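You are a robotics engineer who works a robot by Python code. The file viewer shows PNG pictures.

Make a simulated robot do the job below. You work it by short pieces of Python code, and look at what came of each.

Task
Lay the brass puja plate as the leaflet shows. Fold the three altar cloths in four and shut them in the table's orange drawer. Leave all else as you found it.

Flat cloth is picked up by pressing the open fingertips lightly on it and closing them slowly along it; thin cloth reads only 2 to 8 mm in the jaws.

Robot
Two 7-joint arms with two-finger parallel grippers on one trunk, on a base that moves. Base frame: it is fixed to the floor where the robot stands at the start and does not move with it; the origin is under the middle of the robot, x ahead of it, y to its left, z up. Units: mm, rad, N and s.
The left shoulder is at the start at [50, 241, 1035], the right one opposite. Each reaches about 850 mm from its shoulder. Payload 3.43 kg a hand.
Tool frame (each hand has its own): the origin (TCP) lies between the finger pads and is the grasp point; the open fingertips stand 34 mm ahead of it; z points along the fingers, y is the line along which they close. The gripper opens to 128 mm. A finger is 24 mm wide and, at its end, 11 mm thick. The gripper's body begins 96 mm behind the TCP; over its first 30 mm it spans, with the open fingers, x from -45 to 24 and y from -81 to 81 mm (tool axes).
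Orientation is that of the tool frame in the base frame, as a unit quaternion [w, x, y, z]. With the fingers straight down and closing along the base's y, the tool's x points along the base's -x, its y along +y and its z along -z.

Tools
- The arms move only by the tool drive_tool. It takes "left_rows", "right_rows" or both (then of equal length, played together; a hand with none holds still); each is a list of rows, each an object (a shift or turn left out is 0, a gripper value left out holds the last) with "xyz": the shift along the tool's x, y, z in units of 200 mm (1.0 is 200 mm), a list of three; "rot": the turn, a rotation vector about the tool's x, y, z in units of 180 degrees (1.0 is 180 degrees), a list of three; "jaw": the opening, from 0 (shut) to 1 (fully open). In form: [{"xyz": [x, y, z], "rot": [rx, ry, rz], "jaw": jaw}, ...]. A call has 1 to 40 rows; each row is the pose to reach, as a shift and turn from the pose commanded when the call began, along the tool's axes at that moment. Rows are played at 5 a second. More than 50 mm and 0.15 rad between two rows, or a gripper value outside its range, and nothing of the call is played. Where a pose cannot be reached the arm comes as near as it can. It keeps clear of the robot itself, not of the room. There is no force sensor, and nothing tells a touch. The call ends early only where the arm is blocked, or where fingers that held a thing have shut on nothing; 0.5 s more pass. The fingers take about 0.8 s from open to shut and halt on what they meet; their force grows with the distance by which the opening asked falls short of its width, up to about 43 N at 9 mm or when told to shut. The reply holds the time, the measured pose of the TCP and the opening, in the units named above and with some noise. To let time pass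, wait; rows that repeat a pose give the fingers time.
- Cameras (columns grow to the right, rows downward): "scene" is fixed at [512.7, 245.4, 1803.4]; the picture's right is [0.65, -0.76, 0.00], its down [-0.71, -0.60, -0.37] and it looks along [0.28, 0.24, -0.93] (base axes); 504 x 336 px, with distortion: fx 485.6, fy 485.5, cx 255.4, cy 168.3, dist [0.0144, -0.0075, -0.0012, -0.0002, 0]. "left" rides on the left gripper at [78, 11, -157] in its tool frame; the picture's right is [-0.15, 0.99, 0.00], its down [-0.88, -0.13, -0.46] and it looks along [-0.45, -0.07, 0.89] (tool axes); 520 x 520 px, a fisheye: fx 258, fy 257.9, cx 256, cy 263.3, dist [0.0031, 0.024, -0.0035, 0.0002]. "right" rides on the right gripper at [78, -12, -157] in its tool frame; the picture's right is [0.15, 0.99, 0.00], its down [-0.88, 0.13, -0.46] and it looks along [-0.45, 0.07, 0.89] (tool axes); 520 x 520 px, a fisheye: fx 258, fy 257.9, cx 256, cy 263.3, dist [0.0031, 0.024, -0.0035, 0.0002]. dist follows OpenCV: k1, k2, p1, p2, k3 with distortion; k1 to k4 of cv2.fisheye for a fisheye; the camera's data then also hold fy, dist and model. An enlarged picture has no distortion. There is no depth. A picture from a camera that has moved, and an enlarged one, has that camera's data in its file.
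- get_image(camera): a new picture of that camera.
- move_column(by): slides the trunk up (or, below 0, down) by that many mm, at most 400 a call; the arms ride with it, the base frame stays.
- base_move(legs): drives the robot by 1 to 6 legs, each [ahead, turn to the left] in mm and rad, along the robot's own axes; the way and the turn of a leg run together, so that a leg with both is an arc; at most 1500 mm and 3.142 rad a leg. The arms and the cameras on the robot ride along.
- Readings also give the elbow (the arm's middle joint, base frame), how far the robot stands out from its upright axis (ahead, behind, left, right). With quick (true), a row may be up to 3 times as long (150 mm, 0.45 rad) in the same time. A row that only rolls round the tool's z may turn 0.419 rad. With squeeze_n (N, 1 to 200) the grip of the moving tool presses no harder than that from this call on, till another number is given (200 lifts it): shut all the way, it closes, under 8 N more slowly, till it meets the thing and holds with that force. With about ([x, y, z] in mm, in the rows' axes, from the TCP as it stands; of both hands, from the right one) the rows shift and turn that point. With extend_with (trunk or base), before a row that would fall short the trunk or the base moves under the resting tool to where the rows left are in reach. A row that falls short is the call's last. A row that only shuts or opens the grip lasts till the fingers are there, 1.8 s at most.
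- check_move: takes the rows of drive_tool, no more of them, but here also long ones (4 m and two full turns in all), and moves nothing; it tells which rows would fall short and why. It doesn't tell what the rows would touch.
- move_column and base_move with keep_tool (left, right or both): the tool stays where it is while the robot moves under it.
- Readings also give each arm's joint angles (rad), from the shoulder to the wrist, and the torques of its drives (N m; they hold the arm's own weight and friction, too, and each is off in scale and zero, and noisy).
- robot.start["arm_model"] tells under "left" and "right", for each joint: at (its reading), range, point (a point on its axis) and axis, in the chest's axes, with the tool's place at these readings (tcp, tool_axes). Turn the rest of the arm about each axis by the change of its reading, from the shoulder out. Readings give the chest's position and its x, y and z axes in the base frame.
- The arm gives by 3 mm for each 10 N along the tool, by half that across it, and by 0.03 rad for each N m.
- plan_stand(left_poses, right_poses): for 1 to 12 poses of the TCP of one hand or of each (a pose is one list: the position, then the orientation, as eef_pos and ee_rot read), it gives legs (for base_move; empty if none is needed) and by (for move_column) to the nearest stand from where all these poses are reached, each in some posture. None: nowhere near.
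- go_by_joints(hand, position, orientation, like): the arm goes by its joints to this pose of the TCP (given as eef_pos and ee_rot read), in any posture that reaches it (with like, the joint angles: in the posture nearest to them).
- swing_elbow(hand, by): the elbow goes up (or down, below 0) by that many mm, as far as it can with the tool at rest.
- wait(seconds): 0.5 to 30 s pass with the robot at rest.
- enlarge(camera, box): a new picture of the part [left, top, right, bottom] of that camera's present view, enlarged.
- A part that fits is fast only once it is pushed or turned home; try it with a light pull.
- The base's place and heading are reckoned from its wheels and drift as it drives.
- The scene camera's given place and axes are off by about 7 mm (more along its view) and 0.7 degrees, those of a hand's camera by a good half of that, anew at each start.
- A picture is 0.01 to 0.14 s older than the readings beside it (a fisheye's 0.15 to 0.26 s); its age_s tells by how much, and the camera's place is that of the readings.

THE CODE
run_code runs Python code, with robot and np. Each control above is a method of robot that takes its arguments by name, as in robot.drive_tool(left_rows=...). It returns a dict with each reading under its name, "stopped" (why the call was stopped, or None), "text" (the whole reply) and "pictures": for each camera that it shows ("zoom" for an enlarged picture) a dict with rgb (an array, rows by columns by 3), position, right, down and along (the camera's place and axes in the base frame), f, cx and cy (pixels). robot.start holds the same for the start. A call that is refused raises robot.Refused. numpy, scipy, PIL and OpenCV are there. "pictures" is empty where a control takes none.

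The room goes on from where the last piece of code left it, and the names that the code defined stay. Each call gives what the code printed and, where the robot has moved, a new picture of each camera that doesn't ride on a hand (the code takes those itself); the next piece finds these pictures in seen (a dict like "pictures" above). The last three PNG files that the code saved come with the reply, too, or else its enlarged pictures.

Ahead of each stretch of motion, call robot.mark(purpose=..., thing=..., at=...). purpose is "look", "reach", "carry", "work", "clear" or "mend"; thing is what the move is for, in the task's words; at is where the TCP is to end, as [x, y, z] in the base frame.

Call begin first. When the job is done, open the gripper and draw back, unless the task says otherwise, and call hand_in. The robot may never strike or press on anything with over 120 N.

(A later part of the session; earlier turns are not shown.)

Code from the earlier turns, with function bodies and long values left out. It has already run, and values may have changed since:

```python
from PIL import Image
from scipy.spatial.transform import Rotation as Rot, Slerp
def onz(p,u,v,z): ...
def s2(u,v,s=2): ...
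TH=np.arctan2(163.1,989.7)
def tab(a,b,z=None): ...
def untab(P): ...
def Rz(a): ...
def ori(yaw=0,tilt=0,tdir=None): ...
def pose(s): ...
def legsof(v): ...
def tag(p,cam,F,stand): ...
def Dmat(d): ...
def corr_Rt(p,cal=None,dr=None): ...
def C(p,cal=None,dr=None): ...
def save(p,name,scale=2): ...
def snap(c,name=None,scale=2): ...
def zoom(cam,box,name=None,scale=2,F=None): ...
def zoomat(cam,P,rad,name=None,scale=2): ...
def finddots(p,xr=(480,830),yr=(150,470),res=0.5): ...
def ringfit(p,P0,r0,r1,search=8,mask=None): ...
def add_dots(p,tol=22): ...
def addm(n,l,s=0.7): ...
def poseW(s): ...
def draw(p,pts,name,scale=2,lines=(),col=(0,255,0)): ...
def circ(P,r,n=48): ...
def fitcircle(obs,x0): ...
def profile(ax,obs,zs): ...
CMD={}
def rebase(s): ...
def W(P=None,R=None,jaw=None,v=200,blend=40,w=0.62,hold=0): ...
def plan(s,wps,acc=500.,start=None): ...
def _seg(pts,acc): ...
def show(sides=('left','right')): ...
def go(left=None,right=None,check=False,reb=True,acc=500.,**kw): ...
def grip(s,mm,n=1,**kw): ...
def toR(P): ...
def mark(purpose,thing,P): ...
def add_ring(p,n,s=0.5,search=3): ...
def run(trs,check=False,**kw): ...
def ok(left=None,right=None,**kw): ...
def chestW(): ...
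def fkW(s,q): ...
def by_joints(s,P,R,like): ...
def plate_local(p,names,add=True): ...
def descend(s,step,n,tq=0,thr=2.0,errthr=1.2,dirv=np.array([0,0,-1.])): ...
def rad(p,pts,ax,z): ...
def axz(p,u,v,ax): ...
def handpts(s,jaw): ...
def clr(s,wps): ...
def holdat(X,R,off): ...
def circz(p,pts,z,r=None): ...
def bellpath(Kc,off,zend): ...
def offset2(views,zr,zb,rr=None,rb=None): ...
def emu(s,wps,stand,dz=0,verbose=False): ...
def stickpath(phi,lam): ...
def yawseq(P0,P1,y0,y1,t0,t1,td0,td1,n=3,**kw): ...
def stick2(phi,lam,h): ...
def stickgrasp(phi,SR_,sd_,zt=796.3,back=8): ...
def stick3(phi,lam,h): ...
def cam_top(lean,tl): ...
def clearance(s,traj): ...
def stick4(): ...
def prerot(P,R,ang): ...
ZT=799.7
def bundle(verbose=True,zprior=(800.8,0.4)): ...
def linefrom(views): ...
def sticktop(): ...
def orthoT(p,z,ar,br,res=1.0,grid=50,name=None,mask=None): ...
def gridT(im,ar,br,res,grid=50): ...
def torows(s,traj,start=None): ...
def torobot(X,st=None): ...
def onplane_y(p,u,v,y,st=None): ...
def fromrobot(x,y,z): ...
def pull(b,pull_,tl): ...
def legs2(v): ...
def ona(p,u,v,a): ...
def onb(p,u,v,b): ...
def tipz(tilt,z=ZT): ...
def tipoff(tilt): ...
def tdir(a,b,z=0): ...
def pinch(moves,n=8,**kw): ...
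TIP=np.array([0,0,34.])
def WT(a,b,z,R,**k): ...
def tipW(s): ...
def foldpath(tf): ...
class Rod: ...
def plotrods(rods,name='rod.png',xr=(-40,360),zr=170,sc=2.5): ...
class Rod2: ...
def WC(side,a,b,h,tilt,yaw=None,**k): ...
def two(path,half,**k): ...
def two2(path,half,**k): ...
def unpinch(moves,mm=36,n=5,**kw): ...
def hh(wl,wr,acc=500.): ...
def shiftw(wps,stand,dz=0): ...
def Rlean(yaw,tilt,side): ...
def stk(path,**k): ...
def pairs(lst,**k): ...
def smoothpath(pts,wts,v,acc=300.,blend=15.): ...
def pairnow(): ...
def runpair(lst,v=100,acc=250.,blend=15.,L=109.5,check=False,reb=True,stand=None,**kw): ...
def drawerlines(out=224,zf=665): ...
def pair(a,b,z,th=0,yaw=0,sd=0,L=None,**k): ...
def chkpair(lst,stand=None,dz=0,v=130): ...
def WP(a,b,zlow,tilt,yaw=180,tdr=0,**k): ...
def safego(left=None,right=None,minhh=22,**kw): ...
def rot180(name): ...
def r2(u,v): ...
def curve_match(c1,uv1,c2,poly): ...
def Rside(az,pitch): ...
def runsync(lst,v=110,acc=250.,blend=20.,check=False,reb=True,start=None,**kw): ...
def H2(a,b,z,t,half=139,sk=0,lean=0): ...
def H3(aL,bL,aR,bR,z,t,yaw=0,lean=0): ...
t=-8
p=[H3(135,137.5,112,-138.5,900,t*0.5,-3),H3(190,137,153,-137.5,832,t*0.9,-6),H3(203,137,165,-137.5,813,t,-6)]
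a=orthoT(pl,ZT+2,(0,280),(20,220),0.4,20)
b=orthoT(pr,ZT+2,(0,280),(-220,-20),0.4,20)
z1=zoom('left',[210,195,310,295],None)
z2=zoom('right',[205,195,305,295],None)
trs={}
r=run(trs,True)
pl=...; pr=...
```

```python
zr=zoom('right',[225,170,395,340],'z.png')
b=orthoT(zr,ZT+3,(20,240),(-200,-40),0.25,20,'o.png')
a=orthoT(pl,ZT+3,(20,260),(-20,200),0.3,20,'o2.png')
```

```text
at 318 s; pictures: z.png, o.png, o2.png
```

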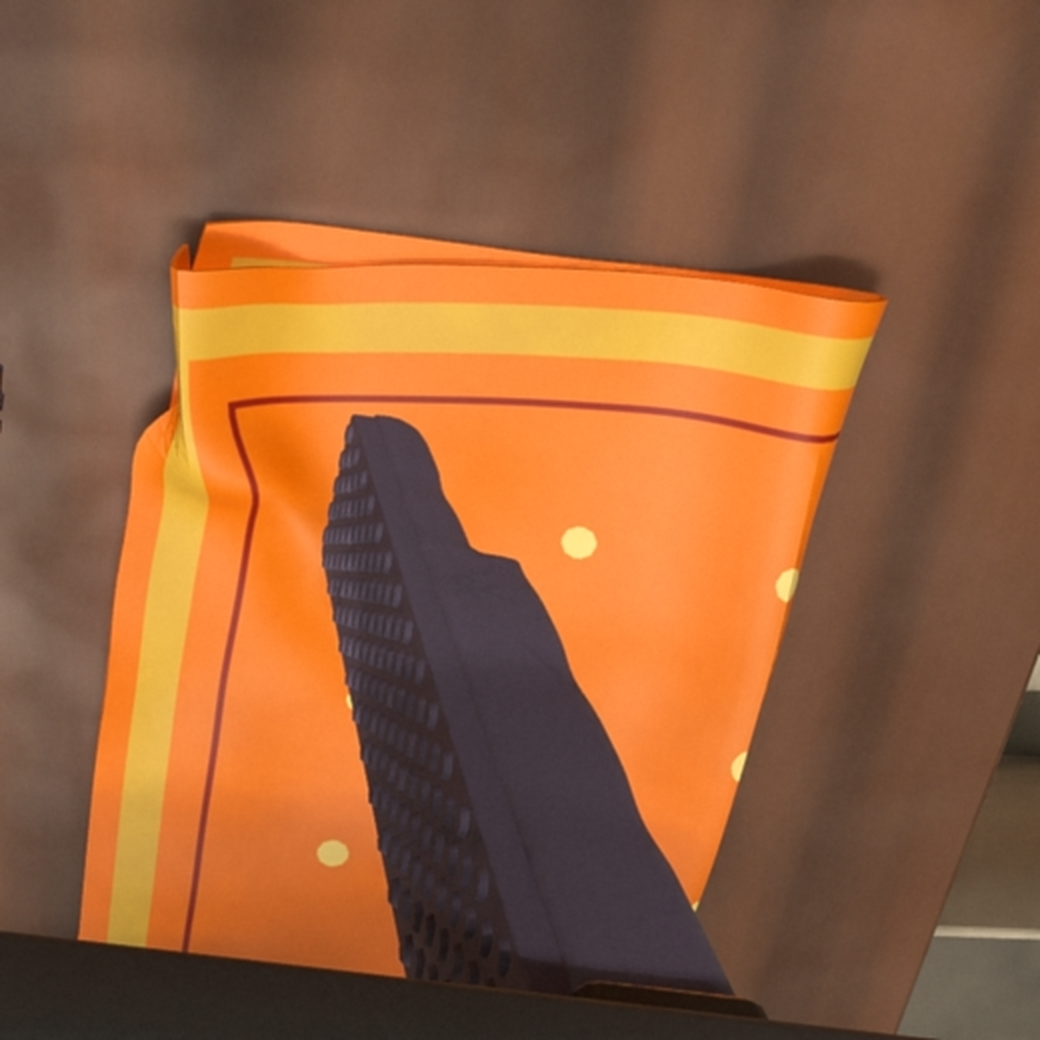

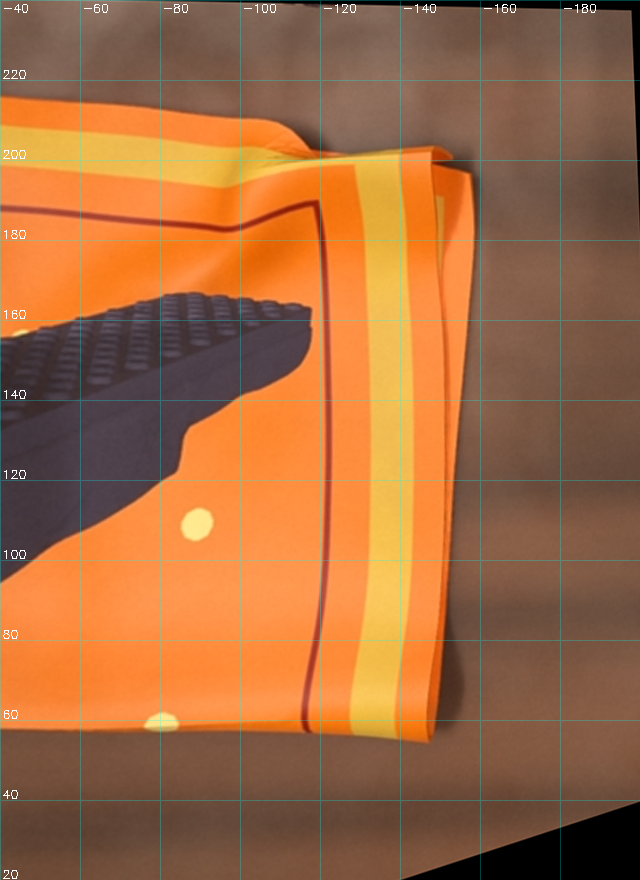

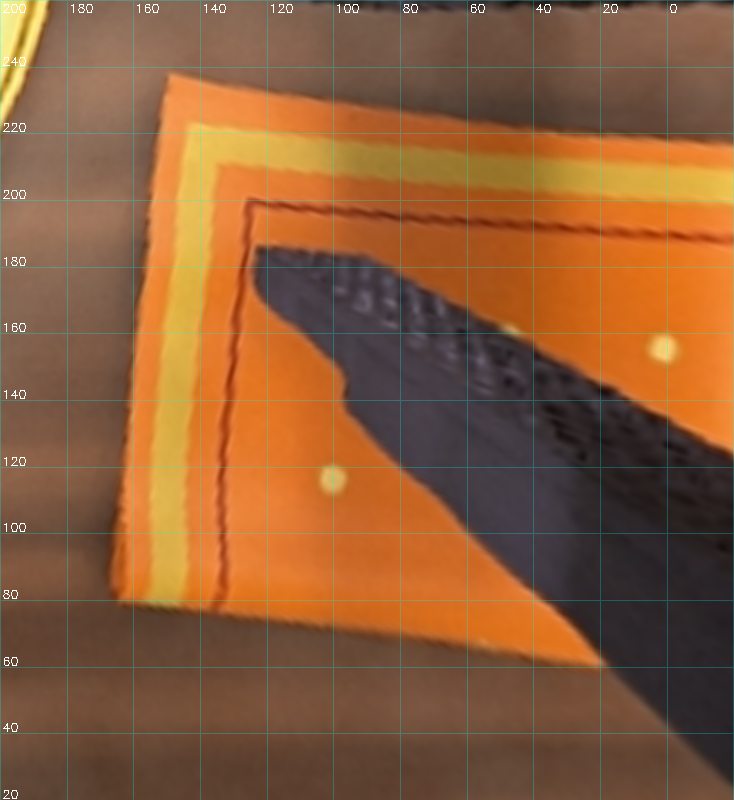

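```python
REL=[107.5,0,0]
E0=(69,-127,ZT+32,0,-4.5,-3)
wl,wr=pair(*E0,jaw=52,blend=0,v=170)
print('axes',untab(wl['P']+wl['R']@TIP),untab(wr['P']+wr['R']@TIP), (Rz(-TH)@wl['R'])[:,2].round(3),(Rz(-TH)@wr['R'])[:,2].round(3))
midL=WT(90,-20,ZT+75,Rlean(-30,3,0),jaw=52,v=200,blend=80)
midR=WT(205,-150,ZT+80,Rlean(150,-2,0),jaw=52,v=120,blend=30)
rebase('left'); rebase('right')
print(hh([midL,wl],[midR,wr],500.))
print(ok(left=[midL,wl],right=[midR,wr]))
print(chkpair([E0,(69,-127,ZT+1,0,-4.5,-3),(69,-102,ZT+1,0,-4.5,-3),(69,-20,ZT+120,0,-4.5,0),(60,30,ZT+290,0,0,0)]))
```

```text
axes [  69.  -127.   831.7] [ 176.16861338 -135.43435279  831.7       ] [ 0.074  0.047 -0.996] [-0.065  0.058 -0.996]
[172, 158, 142, 127, 113, 101, 91, 84, 78, 70, 57, 43, 32, 32, 36]
15 rows; every row is in reach
True
16 rows: every row is in reach
at 318 s; pictures: scene
```

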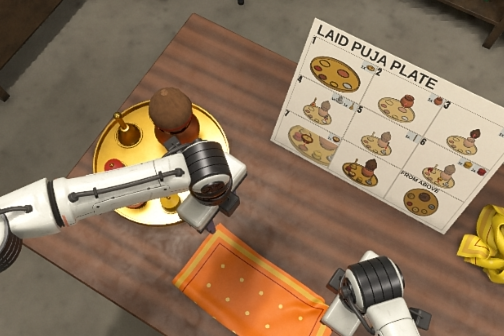

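```python
mark('reach','orange altar cloth',tab(69,-127,ZT+35))
r=safego(left=[midL,wl],right=[midR,wr])
pl=snap('left','l.png'); pr=snap('right','r.png')
print(tipW('left'),tipW('right'))
```

```text
15 rows; every row is in reach
t 321.9 15 rows
left tab [  64.9 -127.5  866. ] err [ 1.7 -0.8 -0.4] rot err 0.0048 open 53.3 q [1.45, -0.31, -1.84, 1.08, 1.5, -1.35, 1.33] elb [ -14.  140. 1178.]
right tab [ 177.9 -136.6  865. ] err [ 0.6 -0.7  0.6] rot err 0.0087 open 50.4 q [1.47, 0.46, -1.8, 1.25, -1.48, 1.28, 0.86] elb [ -13. -350. 1185.]
[  67.31033155 -125.83977189  832.12690719] [ 175.61800669 -134.3966777   831.14640312]
at 322 s; pictures: scene, l.png, r.png
```

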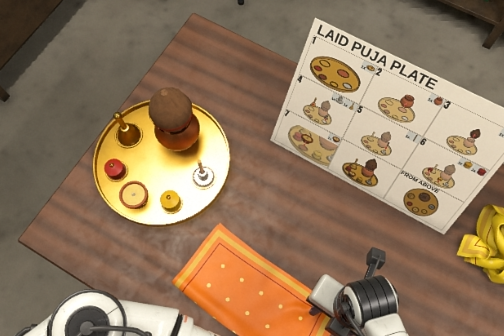

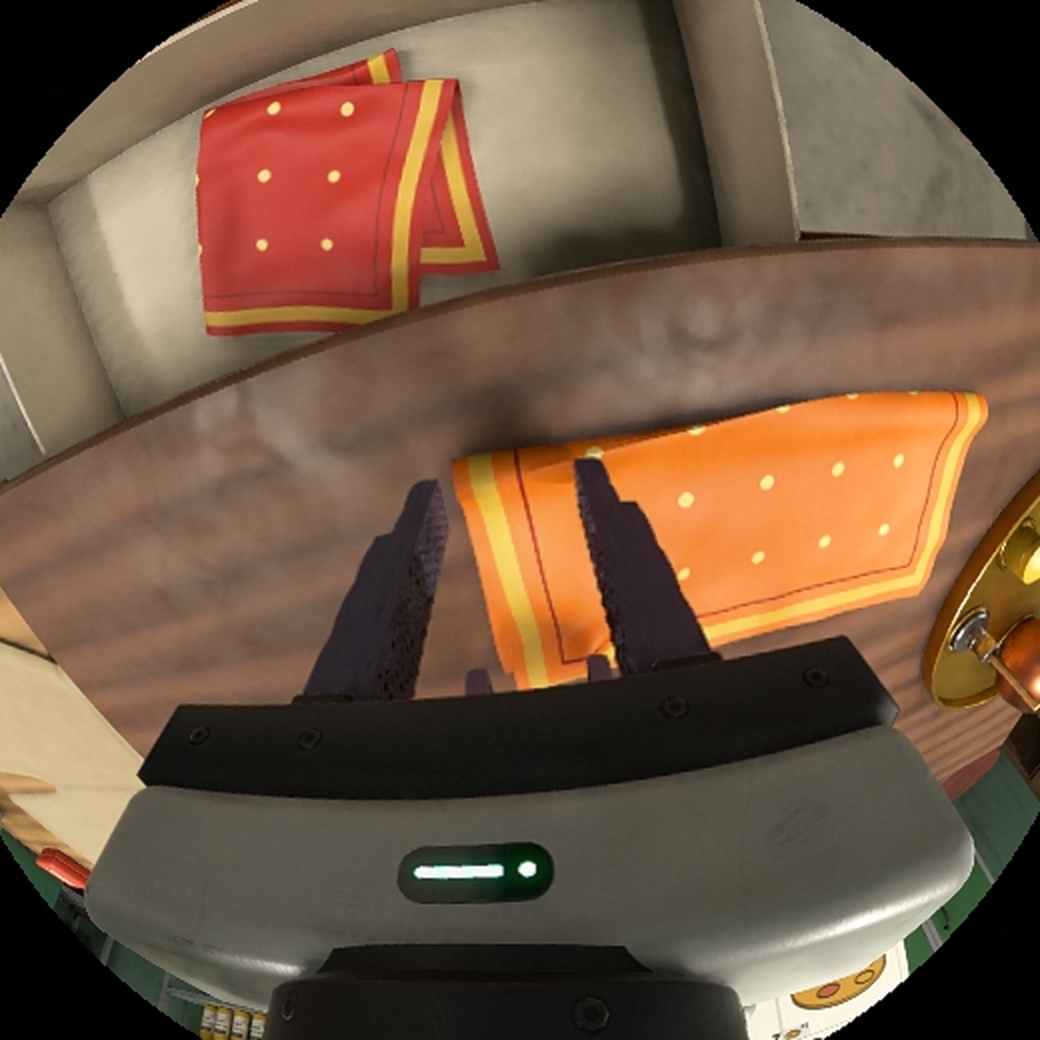

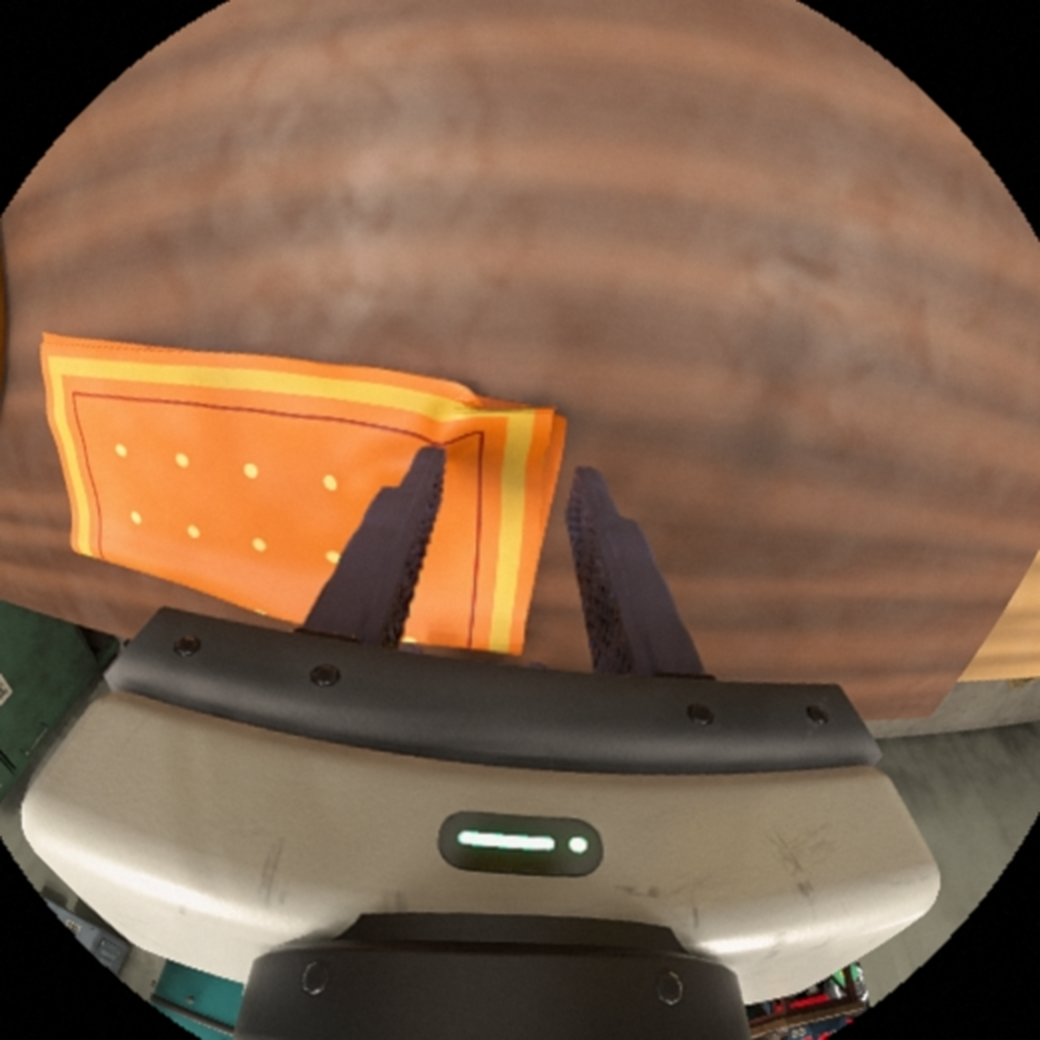

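```python
def feet(w,jaw):
    L=[]
    for sg in(1,-1):
        L.append(np.array([w['P']+w['R']@np.array([x,sg*y,34]) for x,y in[(-12,jaw/2),(12,jaw/2),(12,jaw/2+11),(-12,jaw/2+11),(-12,jaw/2)]]))
    return L
E1=(70,-128,ZT+2,0,-4.5,-3); w1,w2=pair(*E1)
zl=zoom('left',[190,190,340,340]); zr=zoom('right',[190,170,340,320])
draw(zl,[],'zl.png',2,feet(w1,53)+feet(w2,50.5)); draw(zr,[],'zr.png',2,feet(w1,53)+feet(w2,50.5))
redtop=snap('left'); orthoT(redtop,665,(-230,60),(-420,70),0.5,50,'red.png');
```

```text
at 322 s; pictures: zl.png, zr.png, red.png
```

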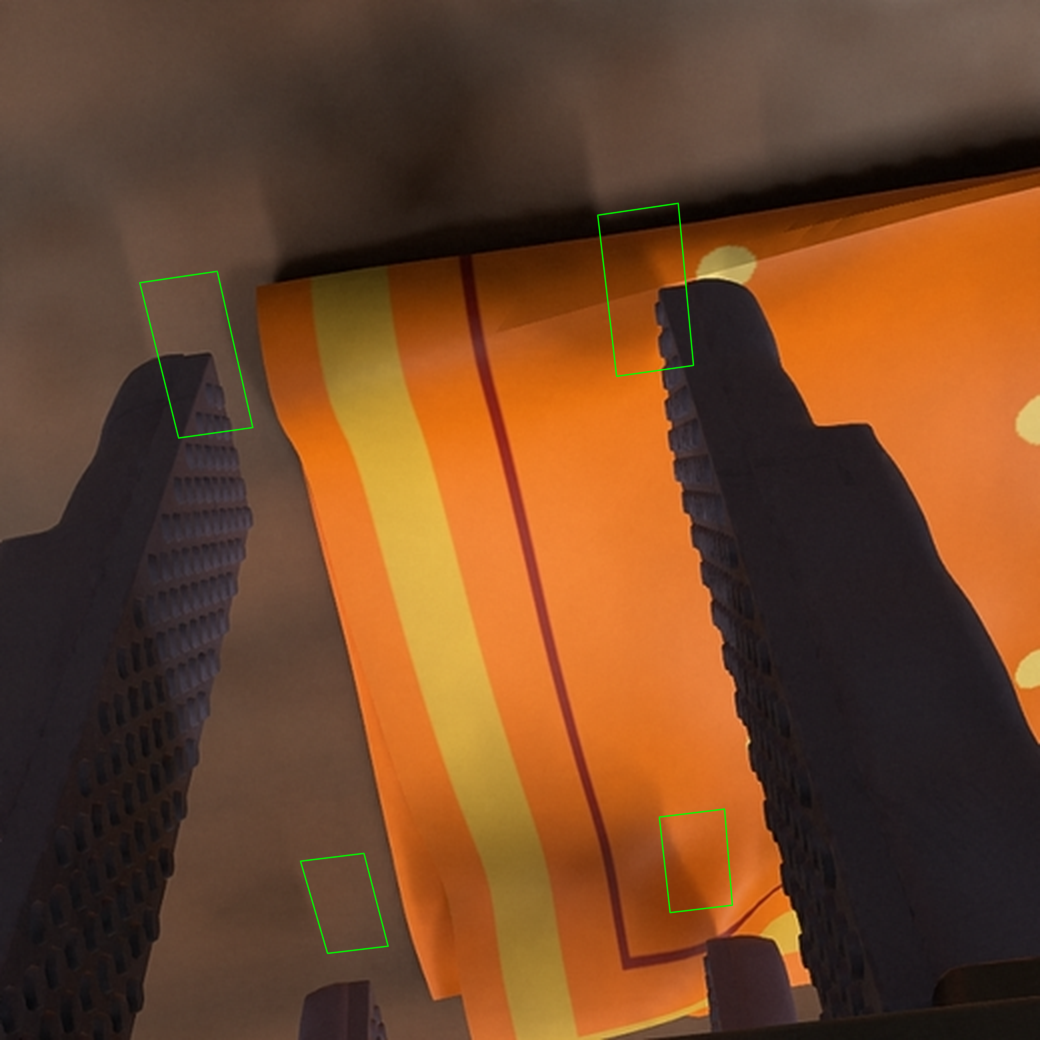

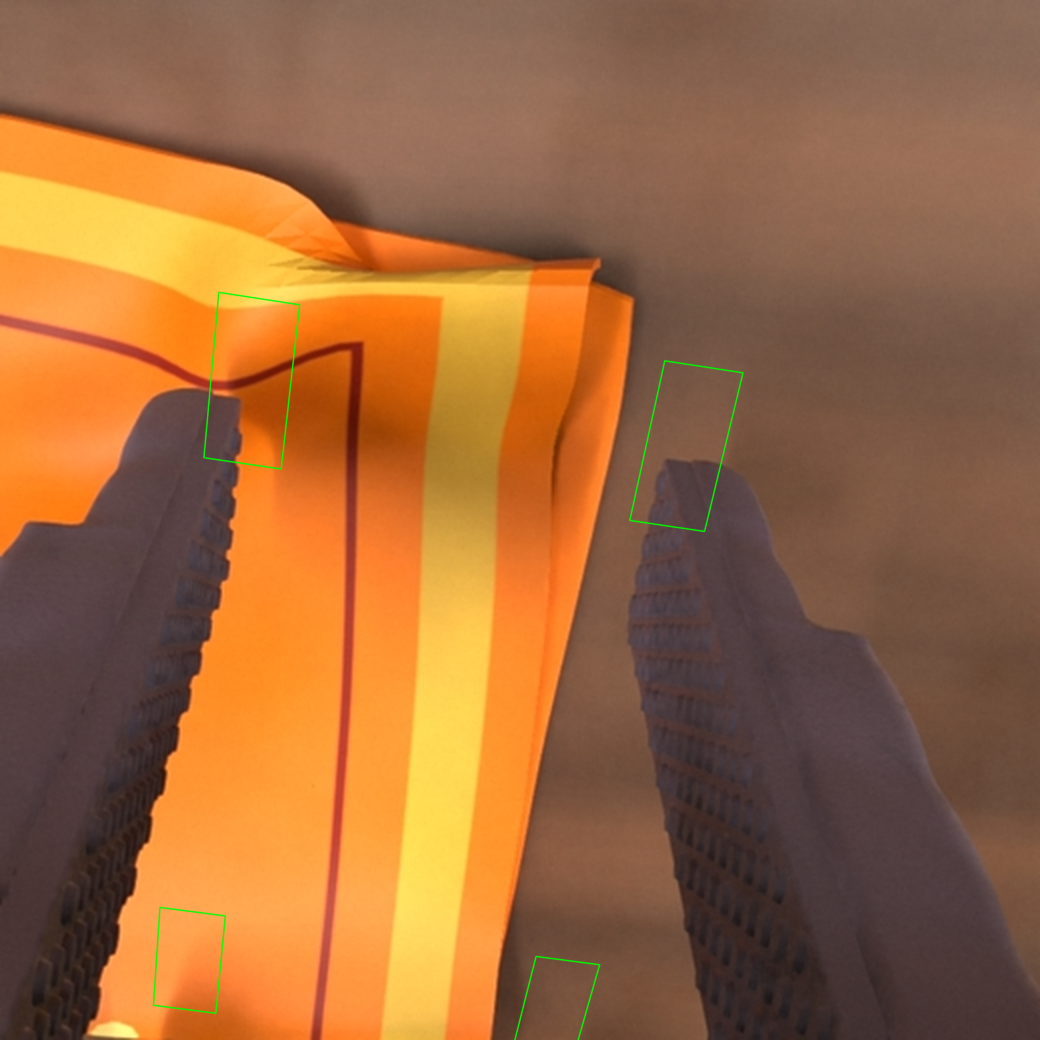

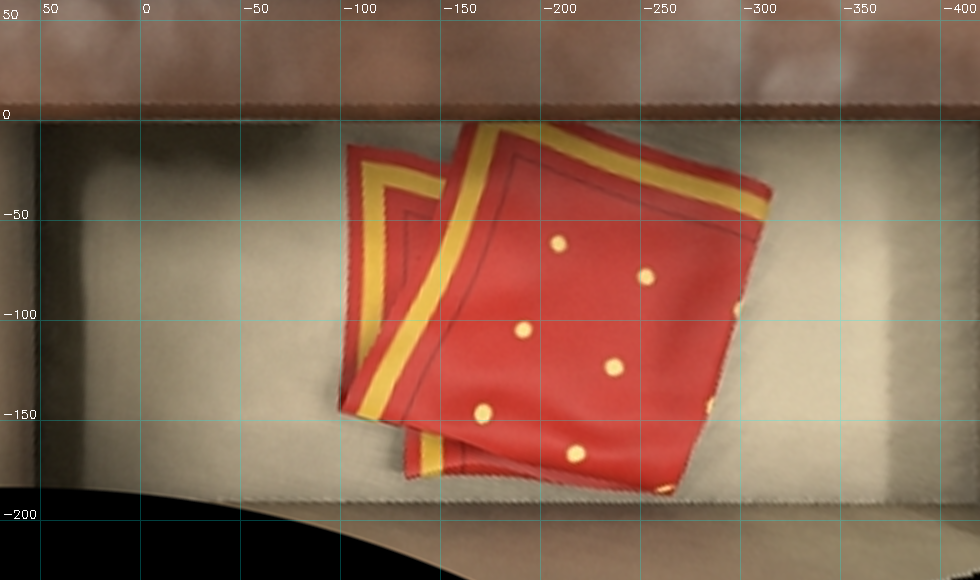

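```python
E1=(72,-128,ZT+1.5,0,-4.5,-3)
mark('reach','orange altar cloth',tab(72,-128,ZT+35))
r=runpair([E0,(72,-128,ZT+12,0,-4.5,-3),E1],v=45,acc=150.,blend=4)
print(tipW('left')-[0,0,ZT],tipW('right')-[0,0,ZT])
zl=zoom('left',[190,190,340,340],'zl.png'); zr=zoom('right',[190,170,340,320],'zr.png')
```

```text
STOPPED: None ["left hand out of reach, approached as far as the arm can: row 2 (row 2: the arm would meet the robot's body; short by 6.0 mm and 0.0 rad)"]
t 322.8 5 rows
left tab [  67.1 -129.4  860.9] err [  2.4   0.2 -25.8] rot err 0.0048 open 53.3 q [1.44, -0.32, -1.85, 1.06, 1.49, -1.34, 1.32] elb [ -15.  137. 1175.]
right tab [ 180.1 -138.5  855.2] err [  1.2   0.4 -20.1] rot err 0.0062 open 50.4 q [1.45, 0.45, -1.8, 1.23, -1.49, 1.27, 0.86] elb [ -13. -347. 1180.]
[  69.43905863 -127.76741006   27.32304477] [ 178.01560278 -136.65055654   21.61787266]
at 323 s; pictures: scene, zl.png, zr.png
```

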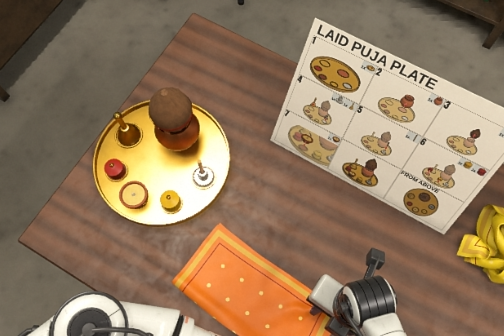

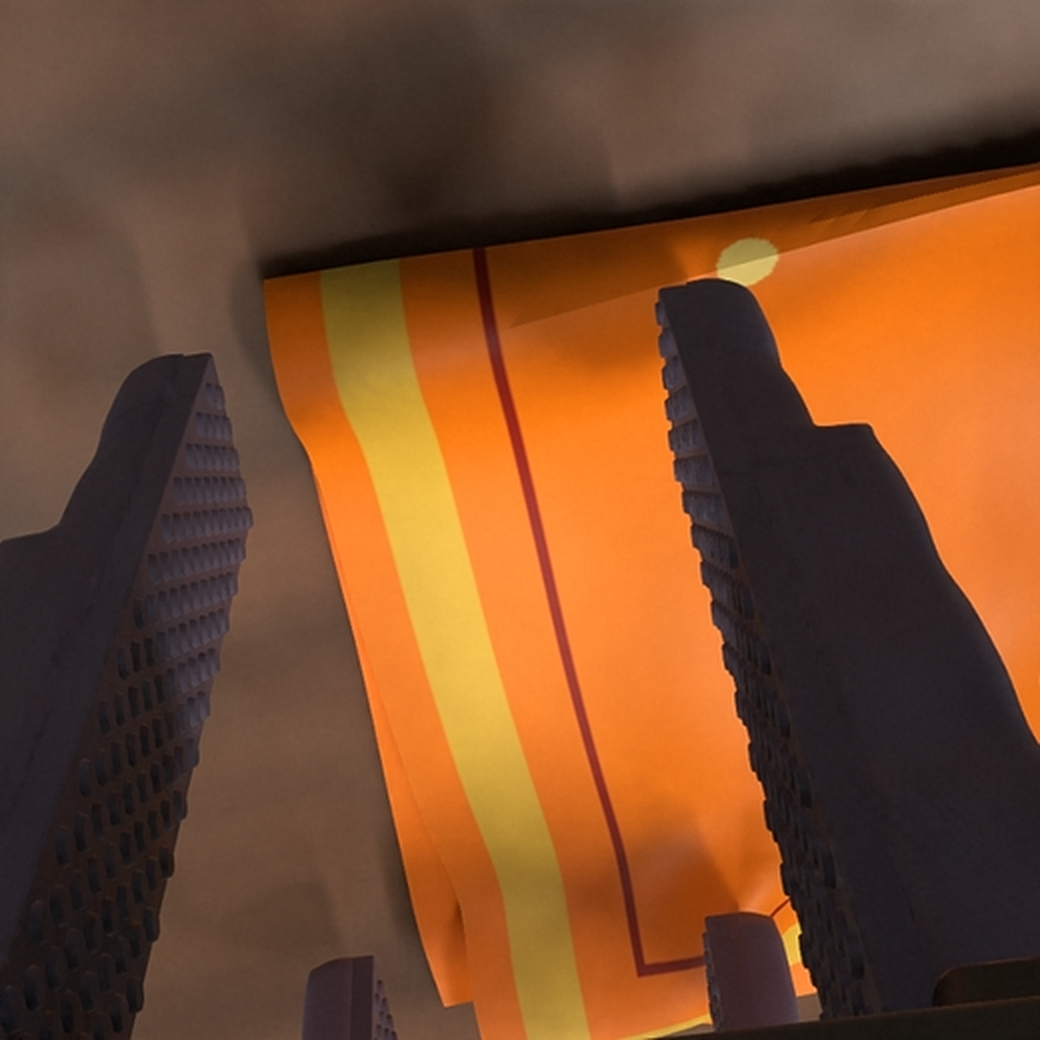

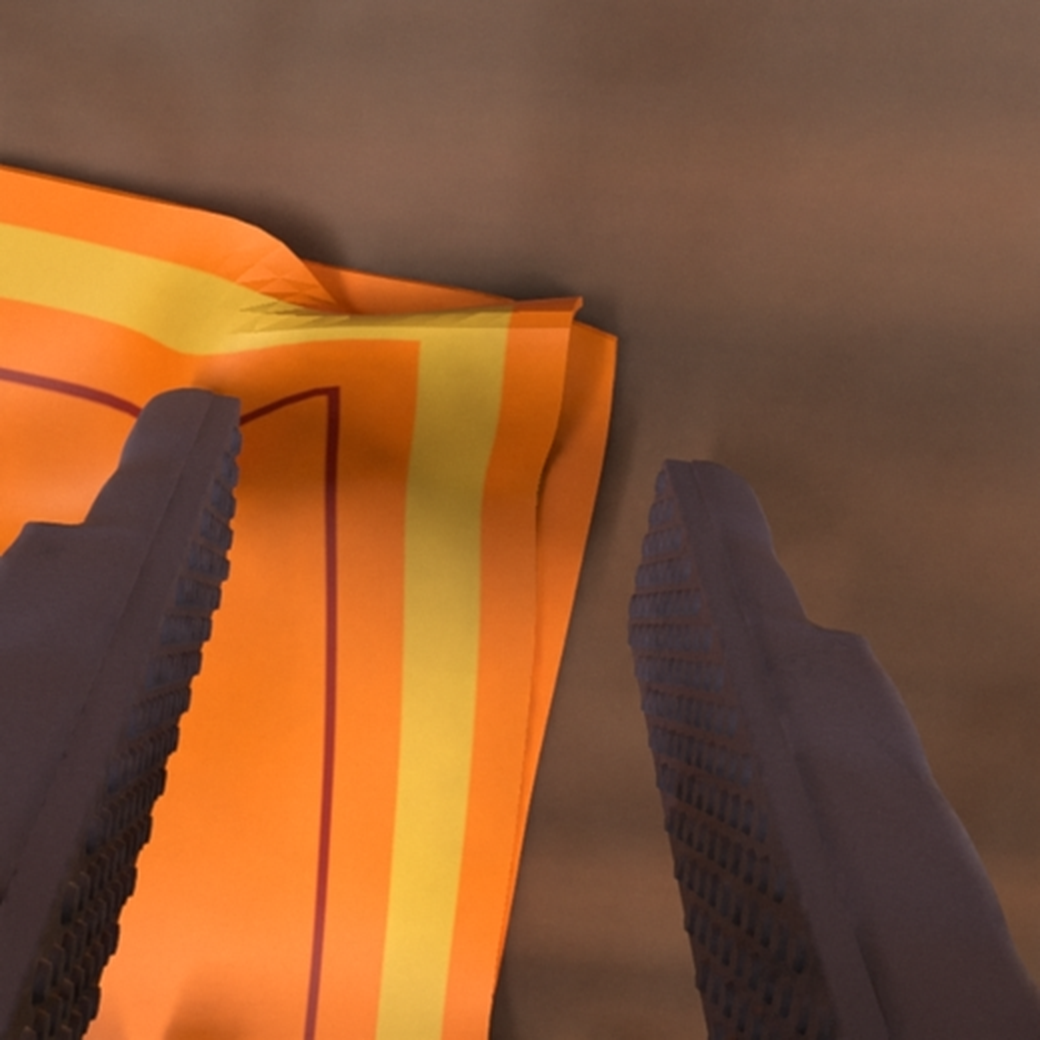

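```python
TL=4
def pair(a,b,z,th=0,yaw=0,sd=0,L=None,**k):
    G=Rz(np.radians(yaw))@Rot.from_rotvec(tdir(0,1)*np.radians(th)).as_matrix()@Rot.from_rotvec(-tdir(1,0)*np.radians(sd)).as_matrix()
    X=tab(a,b,z); Y=X+G@tdir(*REL); Rl=G@ori(0,TL,0); Rr=G@ori(180,-TR,0)
    return W(holdat(X,Rl,TIP),Rl,**k),W(holdat(Y,Rr,TIP),Rr,**k)
for TL,TR,sp in [(4,4,107.5),(4,4,110),(6,4,107.5),(7,4,107.5),(5,5,107.5),(6,6,107.5)]:
    REL=[sp,0,0]
    w1,w2=pair(71,-128,ZT+12,0,-4.5,-3,v=45,blend=4); w3,w4=pair(71,-128,ZT+1.5,0,-4.5,-3,v=30,blend=0)
    print(TL,TR,sp,hh([w1,w3],[w2,w4],150.)); ok(left=[w1,w3],right=[w2,w4],acc=150.)
```

```text
4 4 107.5 [37, 36, 36, 36]
4 rows; left hand would fall short: row 3, 4 (row 3: the arm would meet the robot's body; short by 5.0 mm and 0.0 rad; the last pose is in reach with the trunk moved by -50.0 mm; with extend_with the robot looks for a place from which the rows are in reach)
4 4 110 [39, 39, 39, 38]
4 rows; left hand would fall short: row 3, 4 (row 3: the arm would meet the robot's body; short by 5.0 mm and 0.0 rad; the last pose is in reach with the trunk moved by -50.0 mm; with extend_with the robot looks for a place from which the rows are in reach)
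6 4 107.5 [39, 41, 41, 41]
4 rows; every row is in reach
7 4 107.5 [40, 43, 43, 43]
4 rows; every row is in reach
5 5 107.5 [40, 41, 41, 41]
4 rows; left hand would fall short: row 3, 4 (row 3: the arm would meet the robot's body; short by 6.0 mm and 0.0 rad; the last pose is in reach with the trunk moved by -50.0 mm; with extend_with the robot looks for a place from which the rows are in reach)
6 6 107.5 [43, 45, 45, 45]
4 rows; every row is in reach
at 323 s; pictures: scene
```

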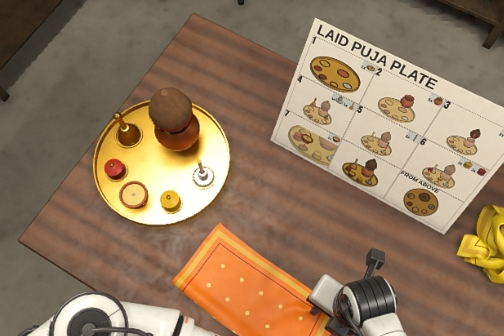

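```python
TL,TR=7.5,4; REL=[106.5,0,-0.7]
w1,w2=pair(71.5,-128,ZT+11,0,-4.5,-3,v=40,blend=4); w3,w4=pair(71.5,-128,ZT+2.2,0,-4.5,-3,v=22,blend=0)
r=safego(left=[w1,w3],right=[w2,w4],acc=150.)
print(tipW('left')-[0,0,ZT],tipW('right')-[0,0,ZT])
zl=zoom('left',[190,190,340,340],'zl.png'); zr=zoom('right',[190,170,340,320],'zr.png')
```

```text
4 rows; every row is in reach
t 323.9 4 rows
left tab [  66.8 -129.5  836.9] err [ 0.1  0.1 -1.3] rot err 0.0037 open 53.0 q [1.36, -0.3, -1.84, 1.09, 1.34, -1.32, 1.38] elb [ -18.  141. 1152.]
right tab [ 180.2 -138.1  836.6] err [-0.3 -0.3 -1.5] rot err 0.0036 open 50.4 q [1.42, 0.43, -1.81, 1.19, -1.5, 1.25, 0.84] elb [ -12. -342. 1169.]
[  71.36761468 -128.16610503    3.52803341] [ 177.95211386 -136.15007497    3.02734184]
at 324 s; pictures: scene, zl.png, zr.png
```

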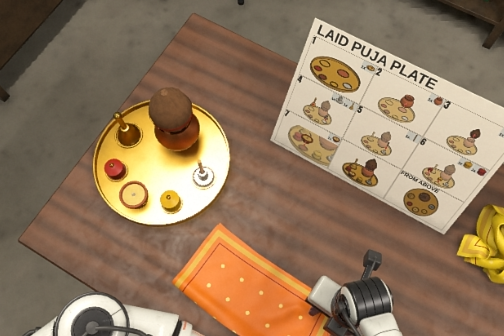

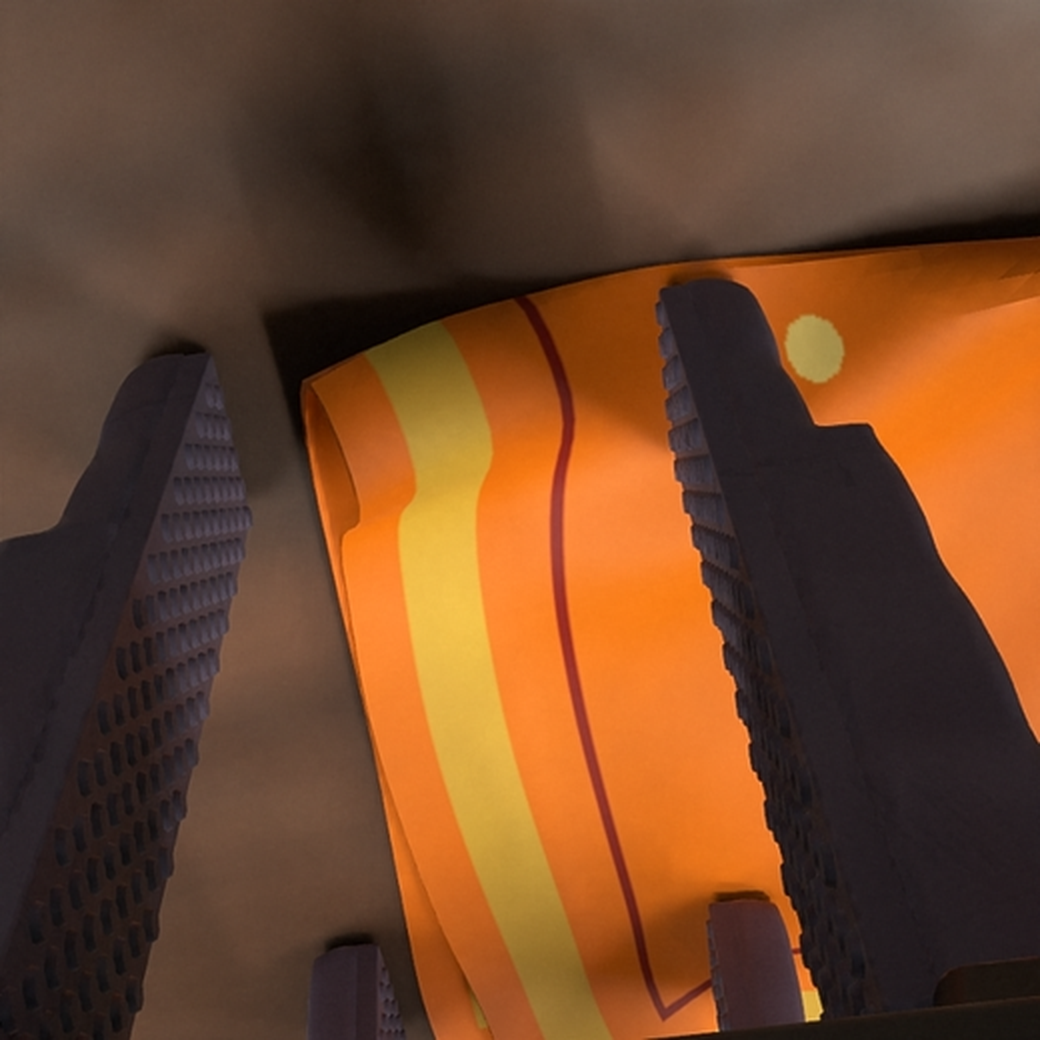

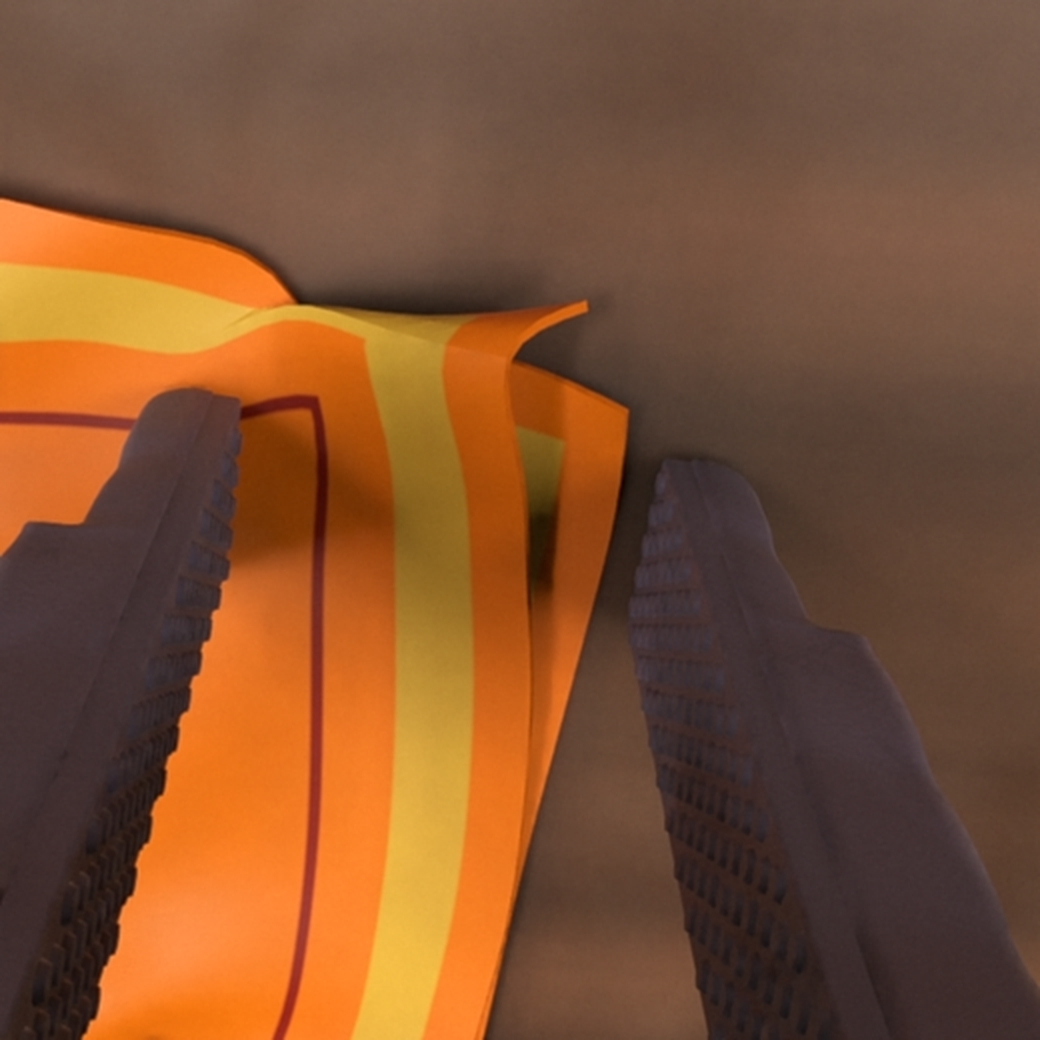

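```python
mark('reach','orange altar cloth',tab(73,-103,ZT+35))
r=pinch({'left':tdir(1.9,24.5,0),'right':tdir(1.8,23.3,0)},n=9)
print(tipW('left')-[0,0,ZT],tipW('right')-[0,0,ZT])
zl=zoom('left',[190,190,340,340],'zl.png'); zr=zoom('right',[190,170,340,320],'zr.png'); ps=zoom('scene',[170,216,350,336],'s.png')
```

```text
t 331.2 10 rows
left tab [  68.8 -105.   836.5] err [ 0.   0.1 -0.9] rot err 0.0065 open 4.1 q [1.38, -0.22, -1.84, 1.21, 1.32, -1.32, 1.41] elb [  -8.  166. 1154.]
right tab [ 181.7 -115.7  837.3] err [-0.1  0.7 -2.2] rot err 0.005 open 8.9 q [1.42, 0.38, -1.8, 1.17, -1.5, 1.25, 0.86] elb [  -7. -327. 1168.]
[  73.5441346  -103.63379764    3.15835687] [ 179.61782523 -113.76041642    3.72116264]
at 331 s; pictures: scene, zl.png, zr.png, s.png
```

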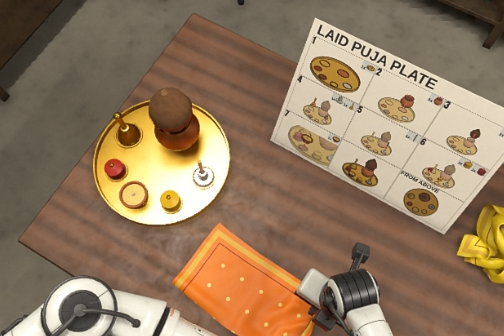

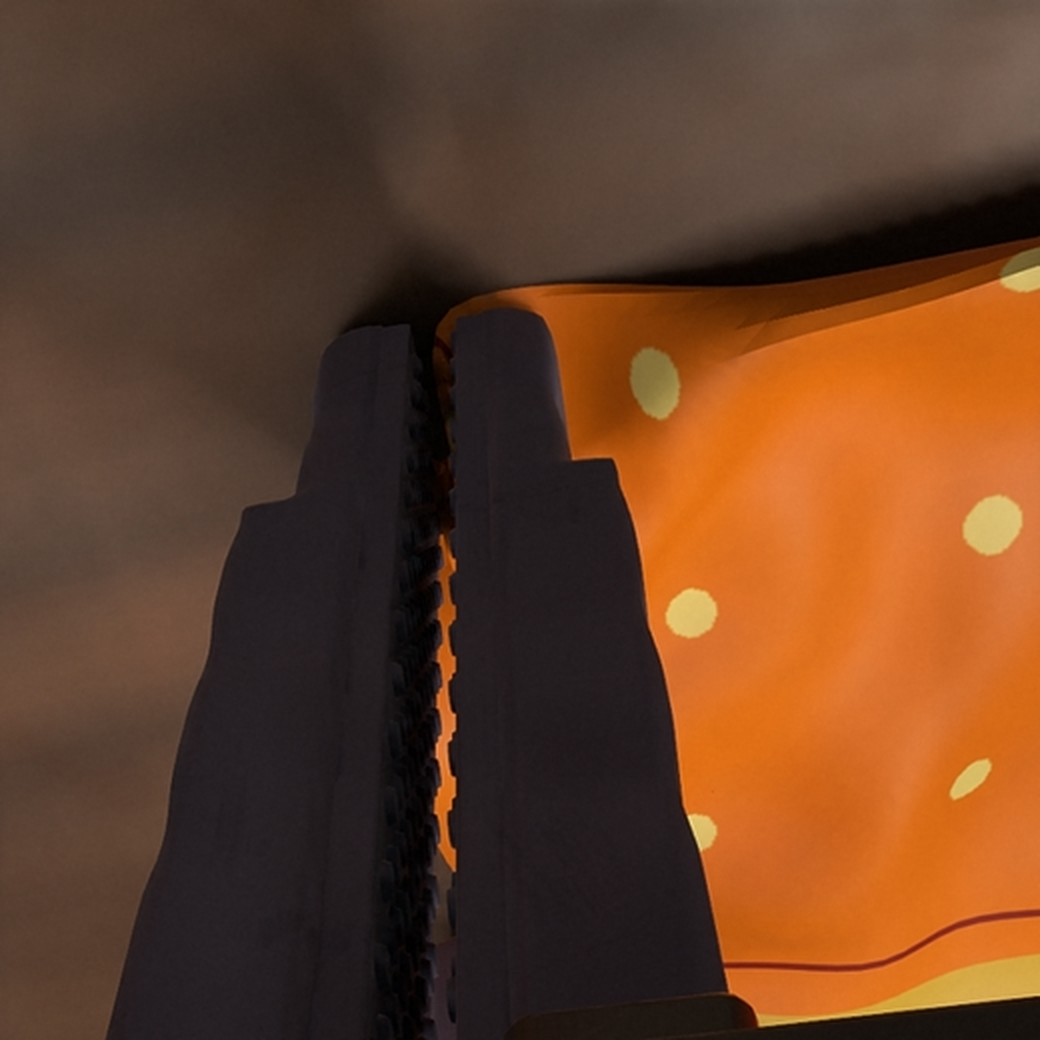

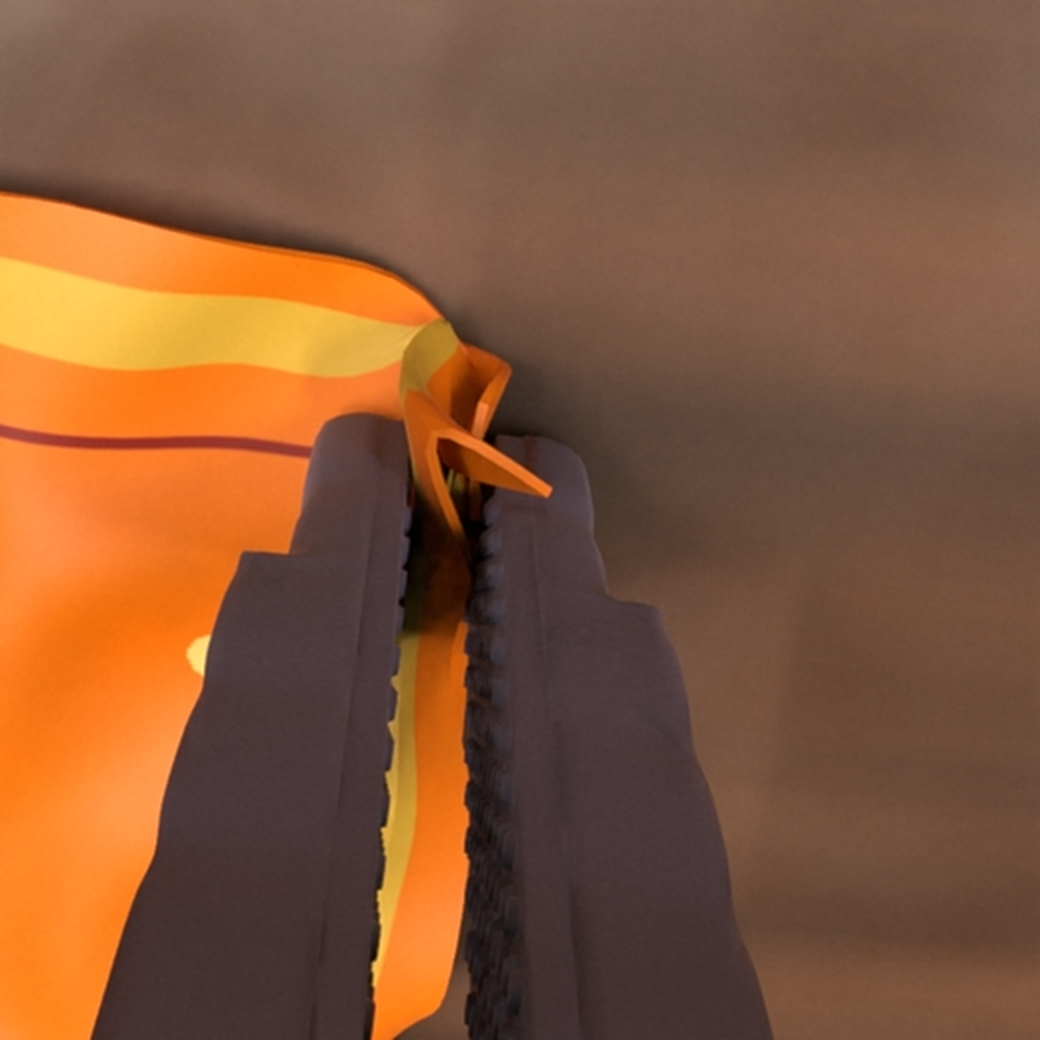

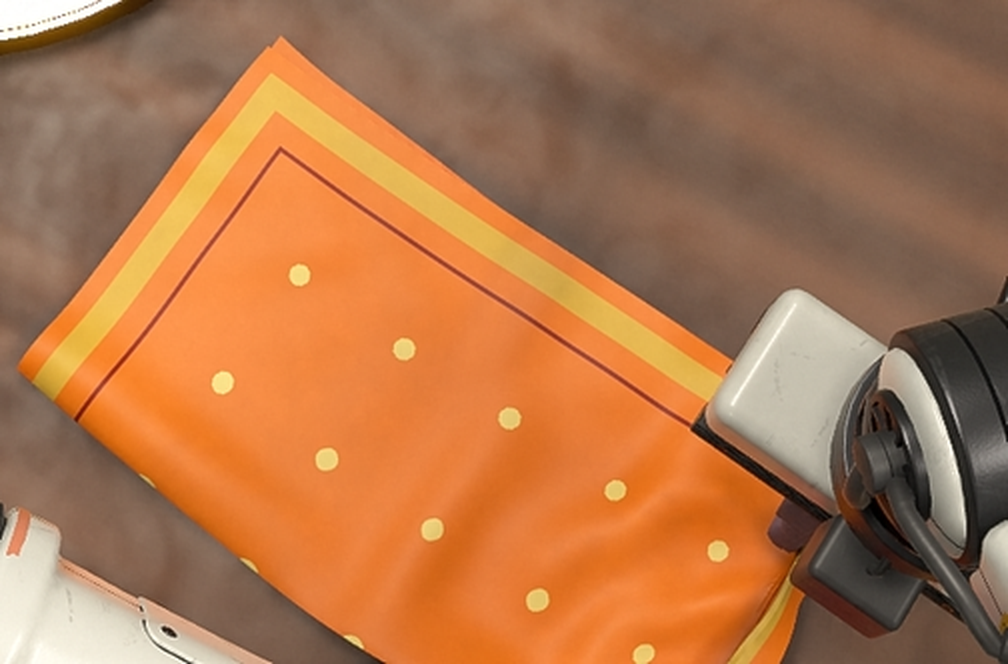

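```python
REL=[106.2,-1.4,-0.3]
S0=(73.4,-103.6,ZT+3,0,-4.5,-3)
path=[S0,(73.4,-101,ZT+16,0,-4.5,-3),(73,-78,ZT+60,0,-4.5,0)]
print(chkpair(path,v=60))
mark('carry','orange altar cloth',tab(73,-78,ZT+94))
r=runpair(path,v=60,acc=150.)
zl=zoom('left',[170,170,400,400],'zl.png'); zr=zoom('right',[170,150,370,350],'zr.png'); ps=zoom('scene',[170,216,350,336],'s.png')
```

```text
6 rows: every row is in reach
t 333.3 8 rows
left tab [ 69.5 -77.  891.8] err [-0.8 -0.8  1.6] rot err 0.0043 open 3.8 q [1.48, -0.06, -1.77, 1.43, 1.38, -1.35, 1.45] elb [   6.  213. 1187.]
right tab [181.1 -86.8 890.9] err [ 0.3 -1.1  2.4] rot err 0.0061 open 8.4 q [1.51, 0.3, -1.79, 1.17, -1.47, 1.38, 0.95] elb [   3. -303. 1196.]
at 333 s; pictures: scene, zl.png, zr.png, s.png
```

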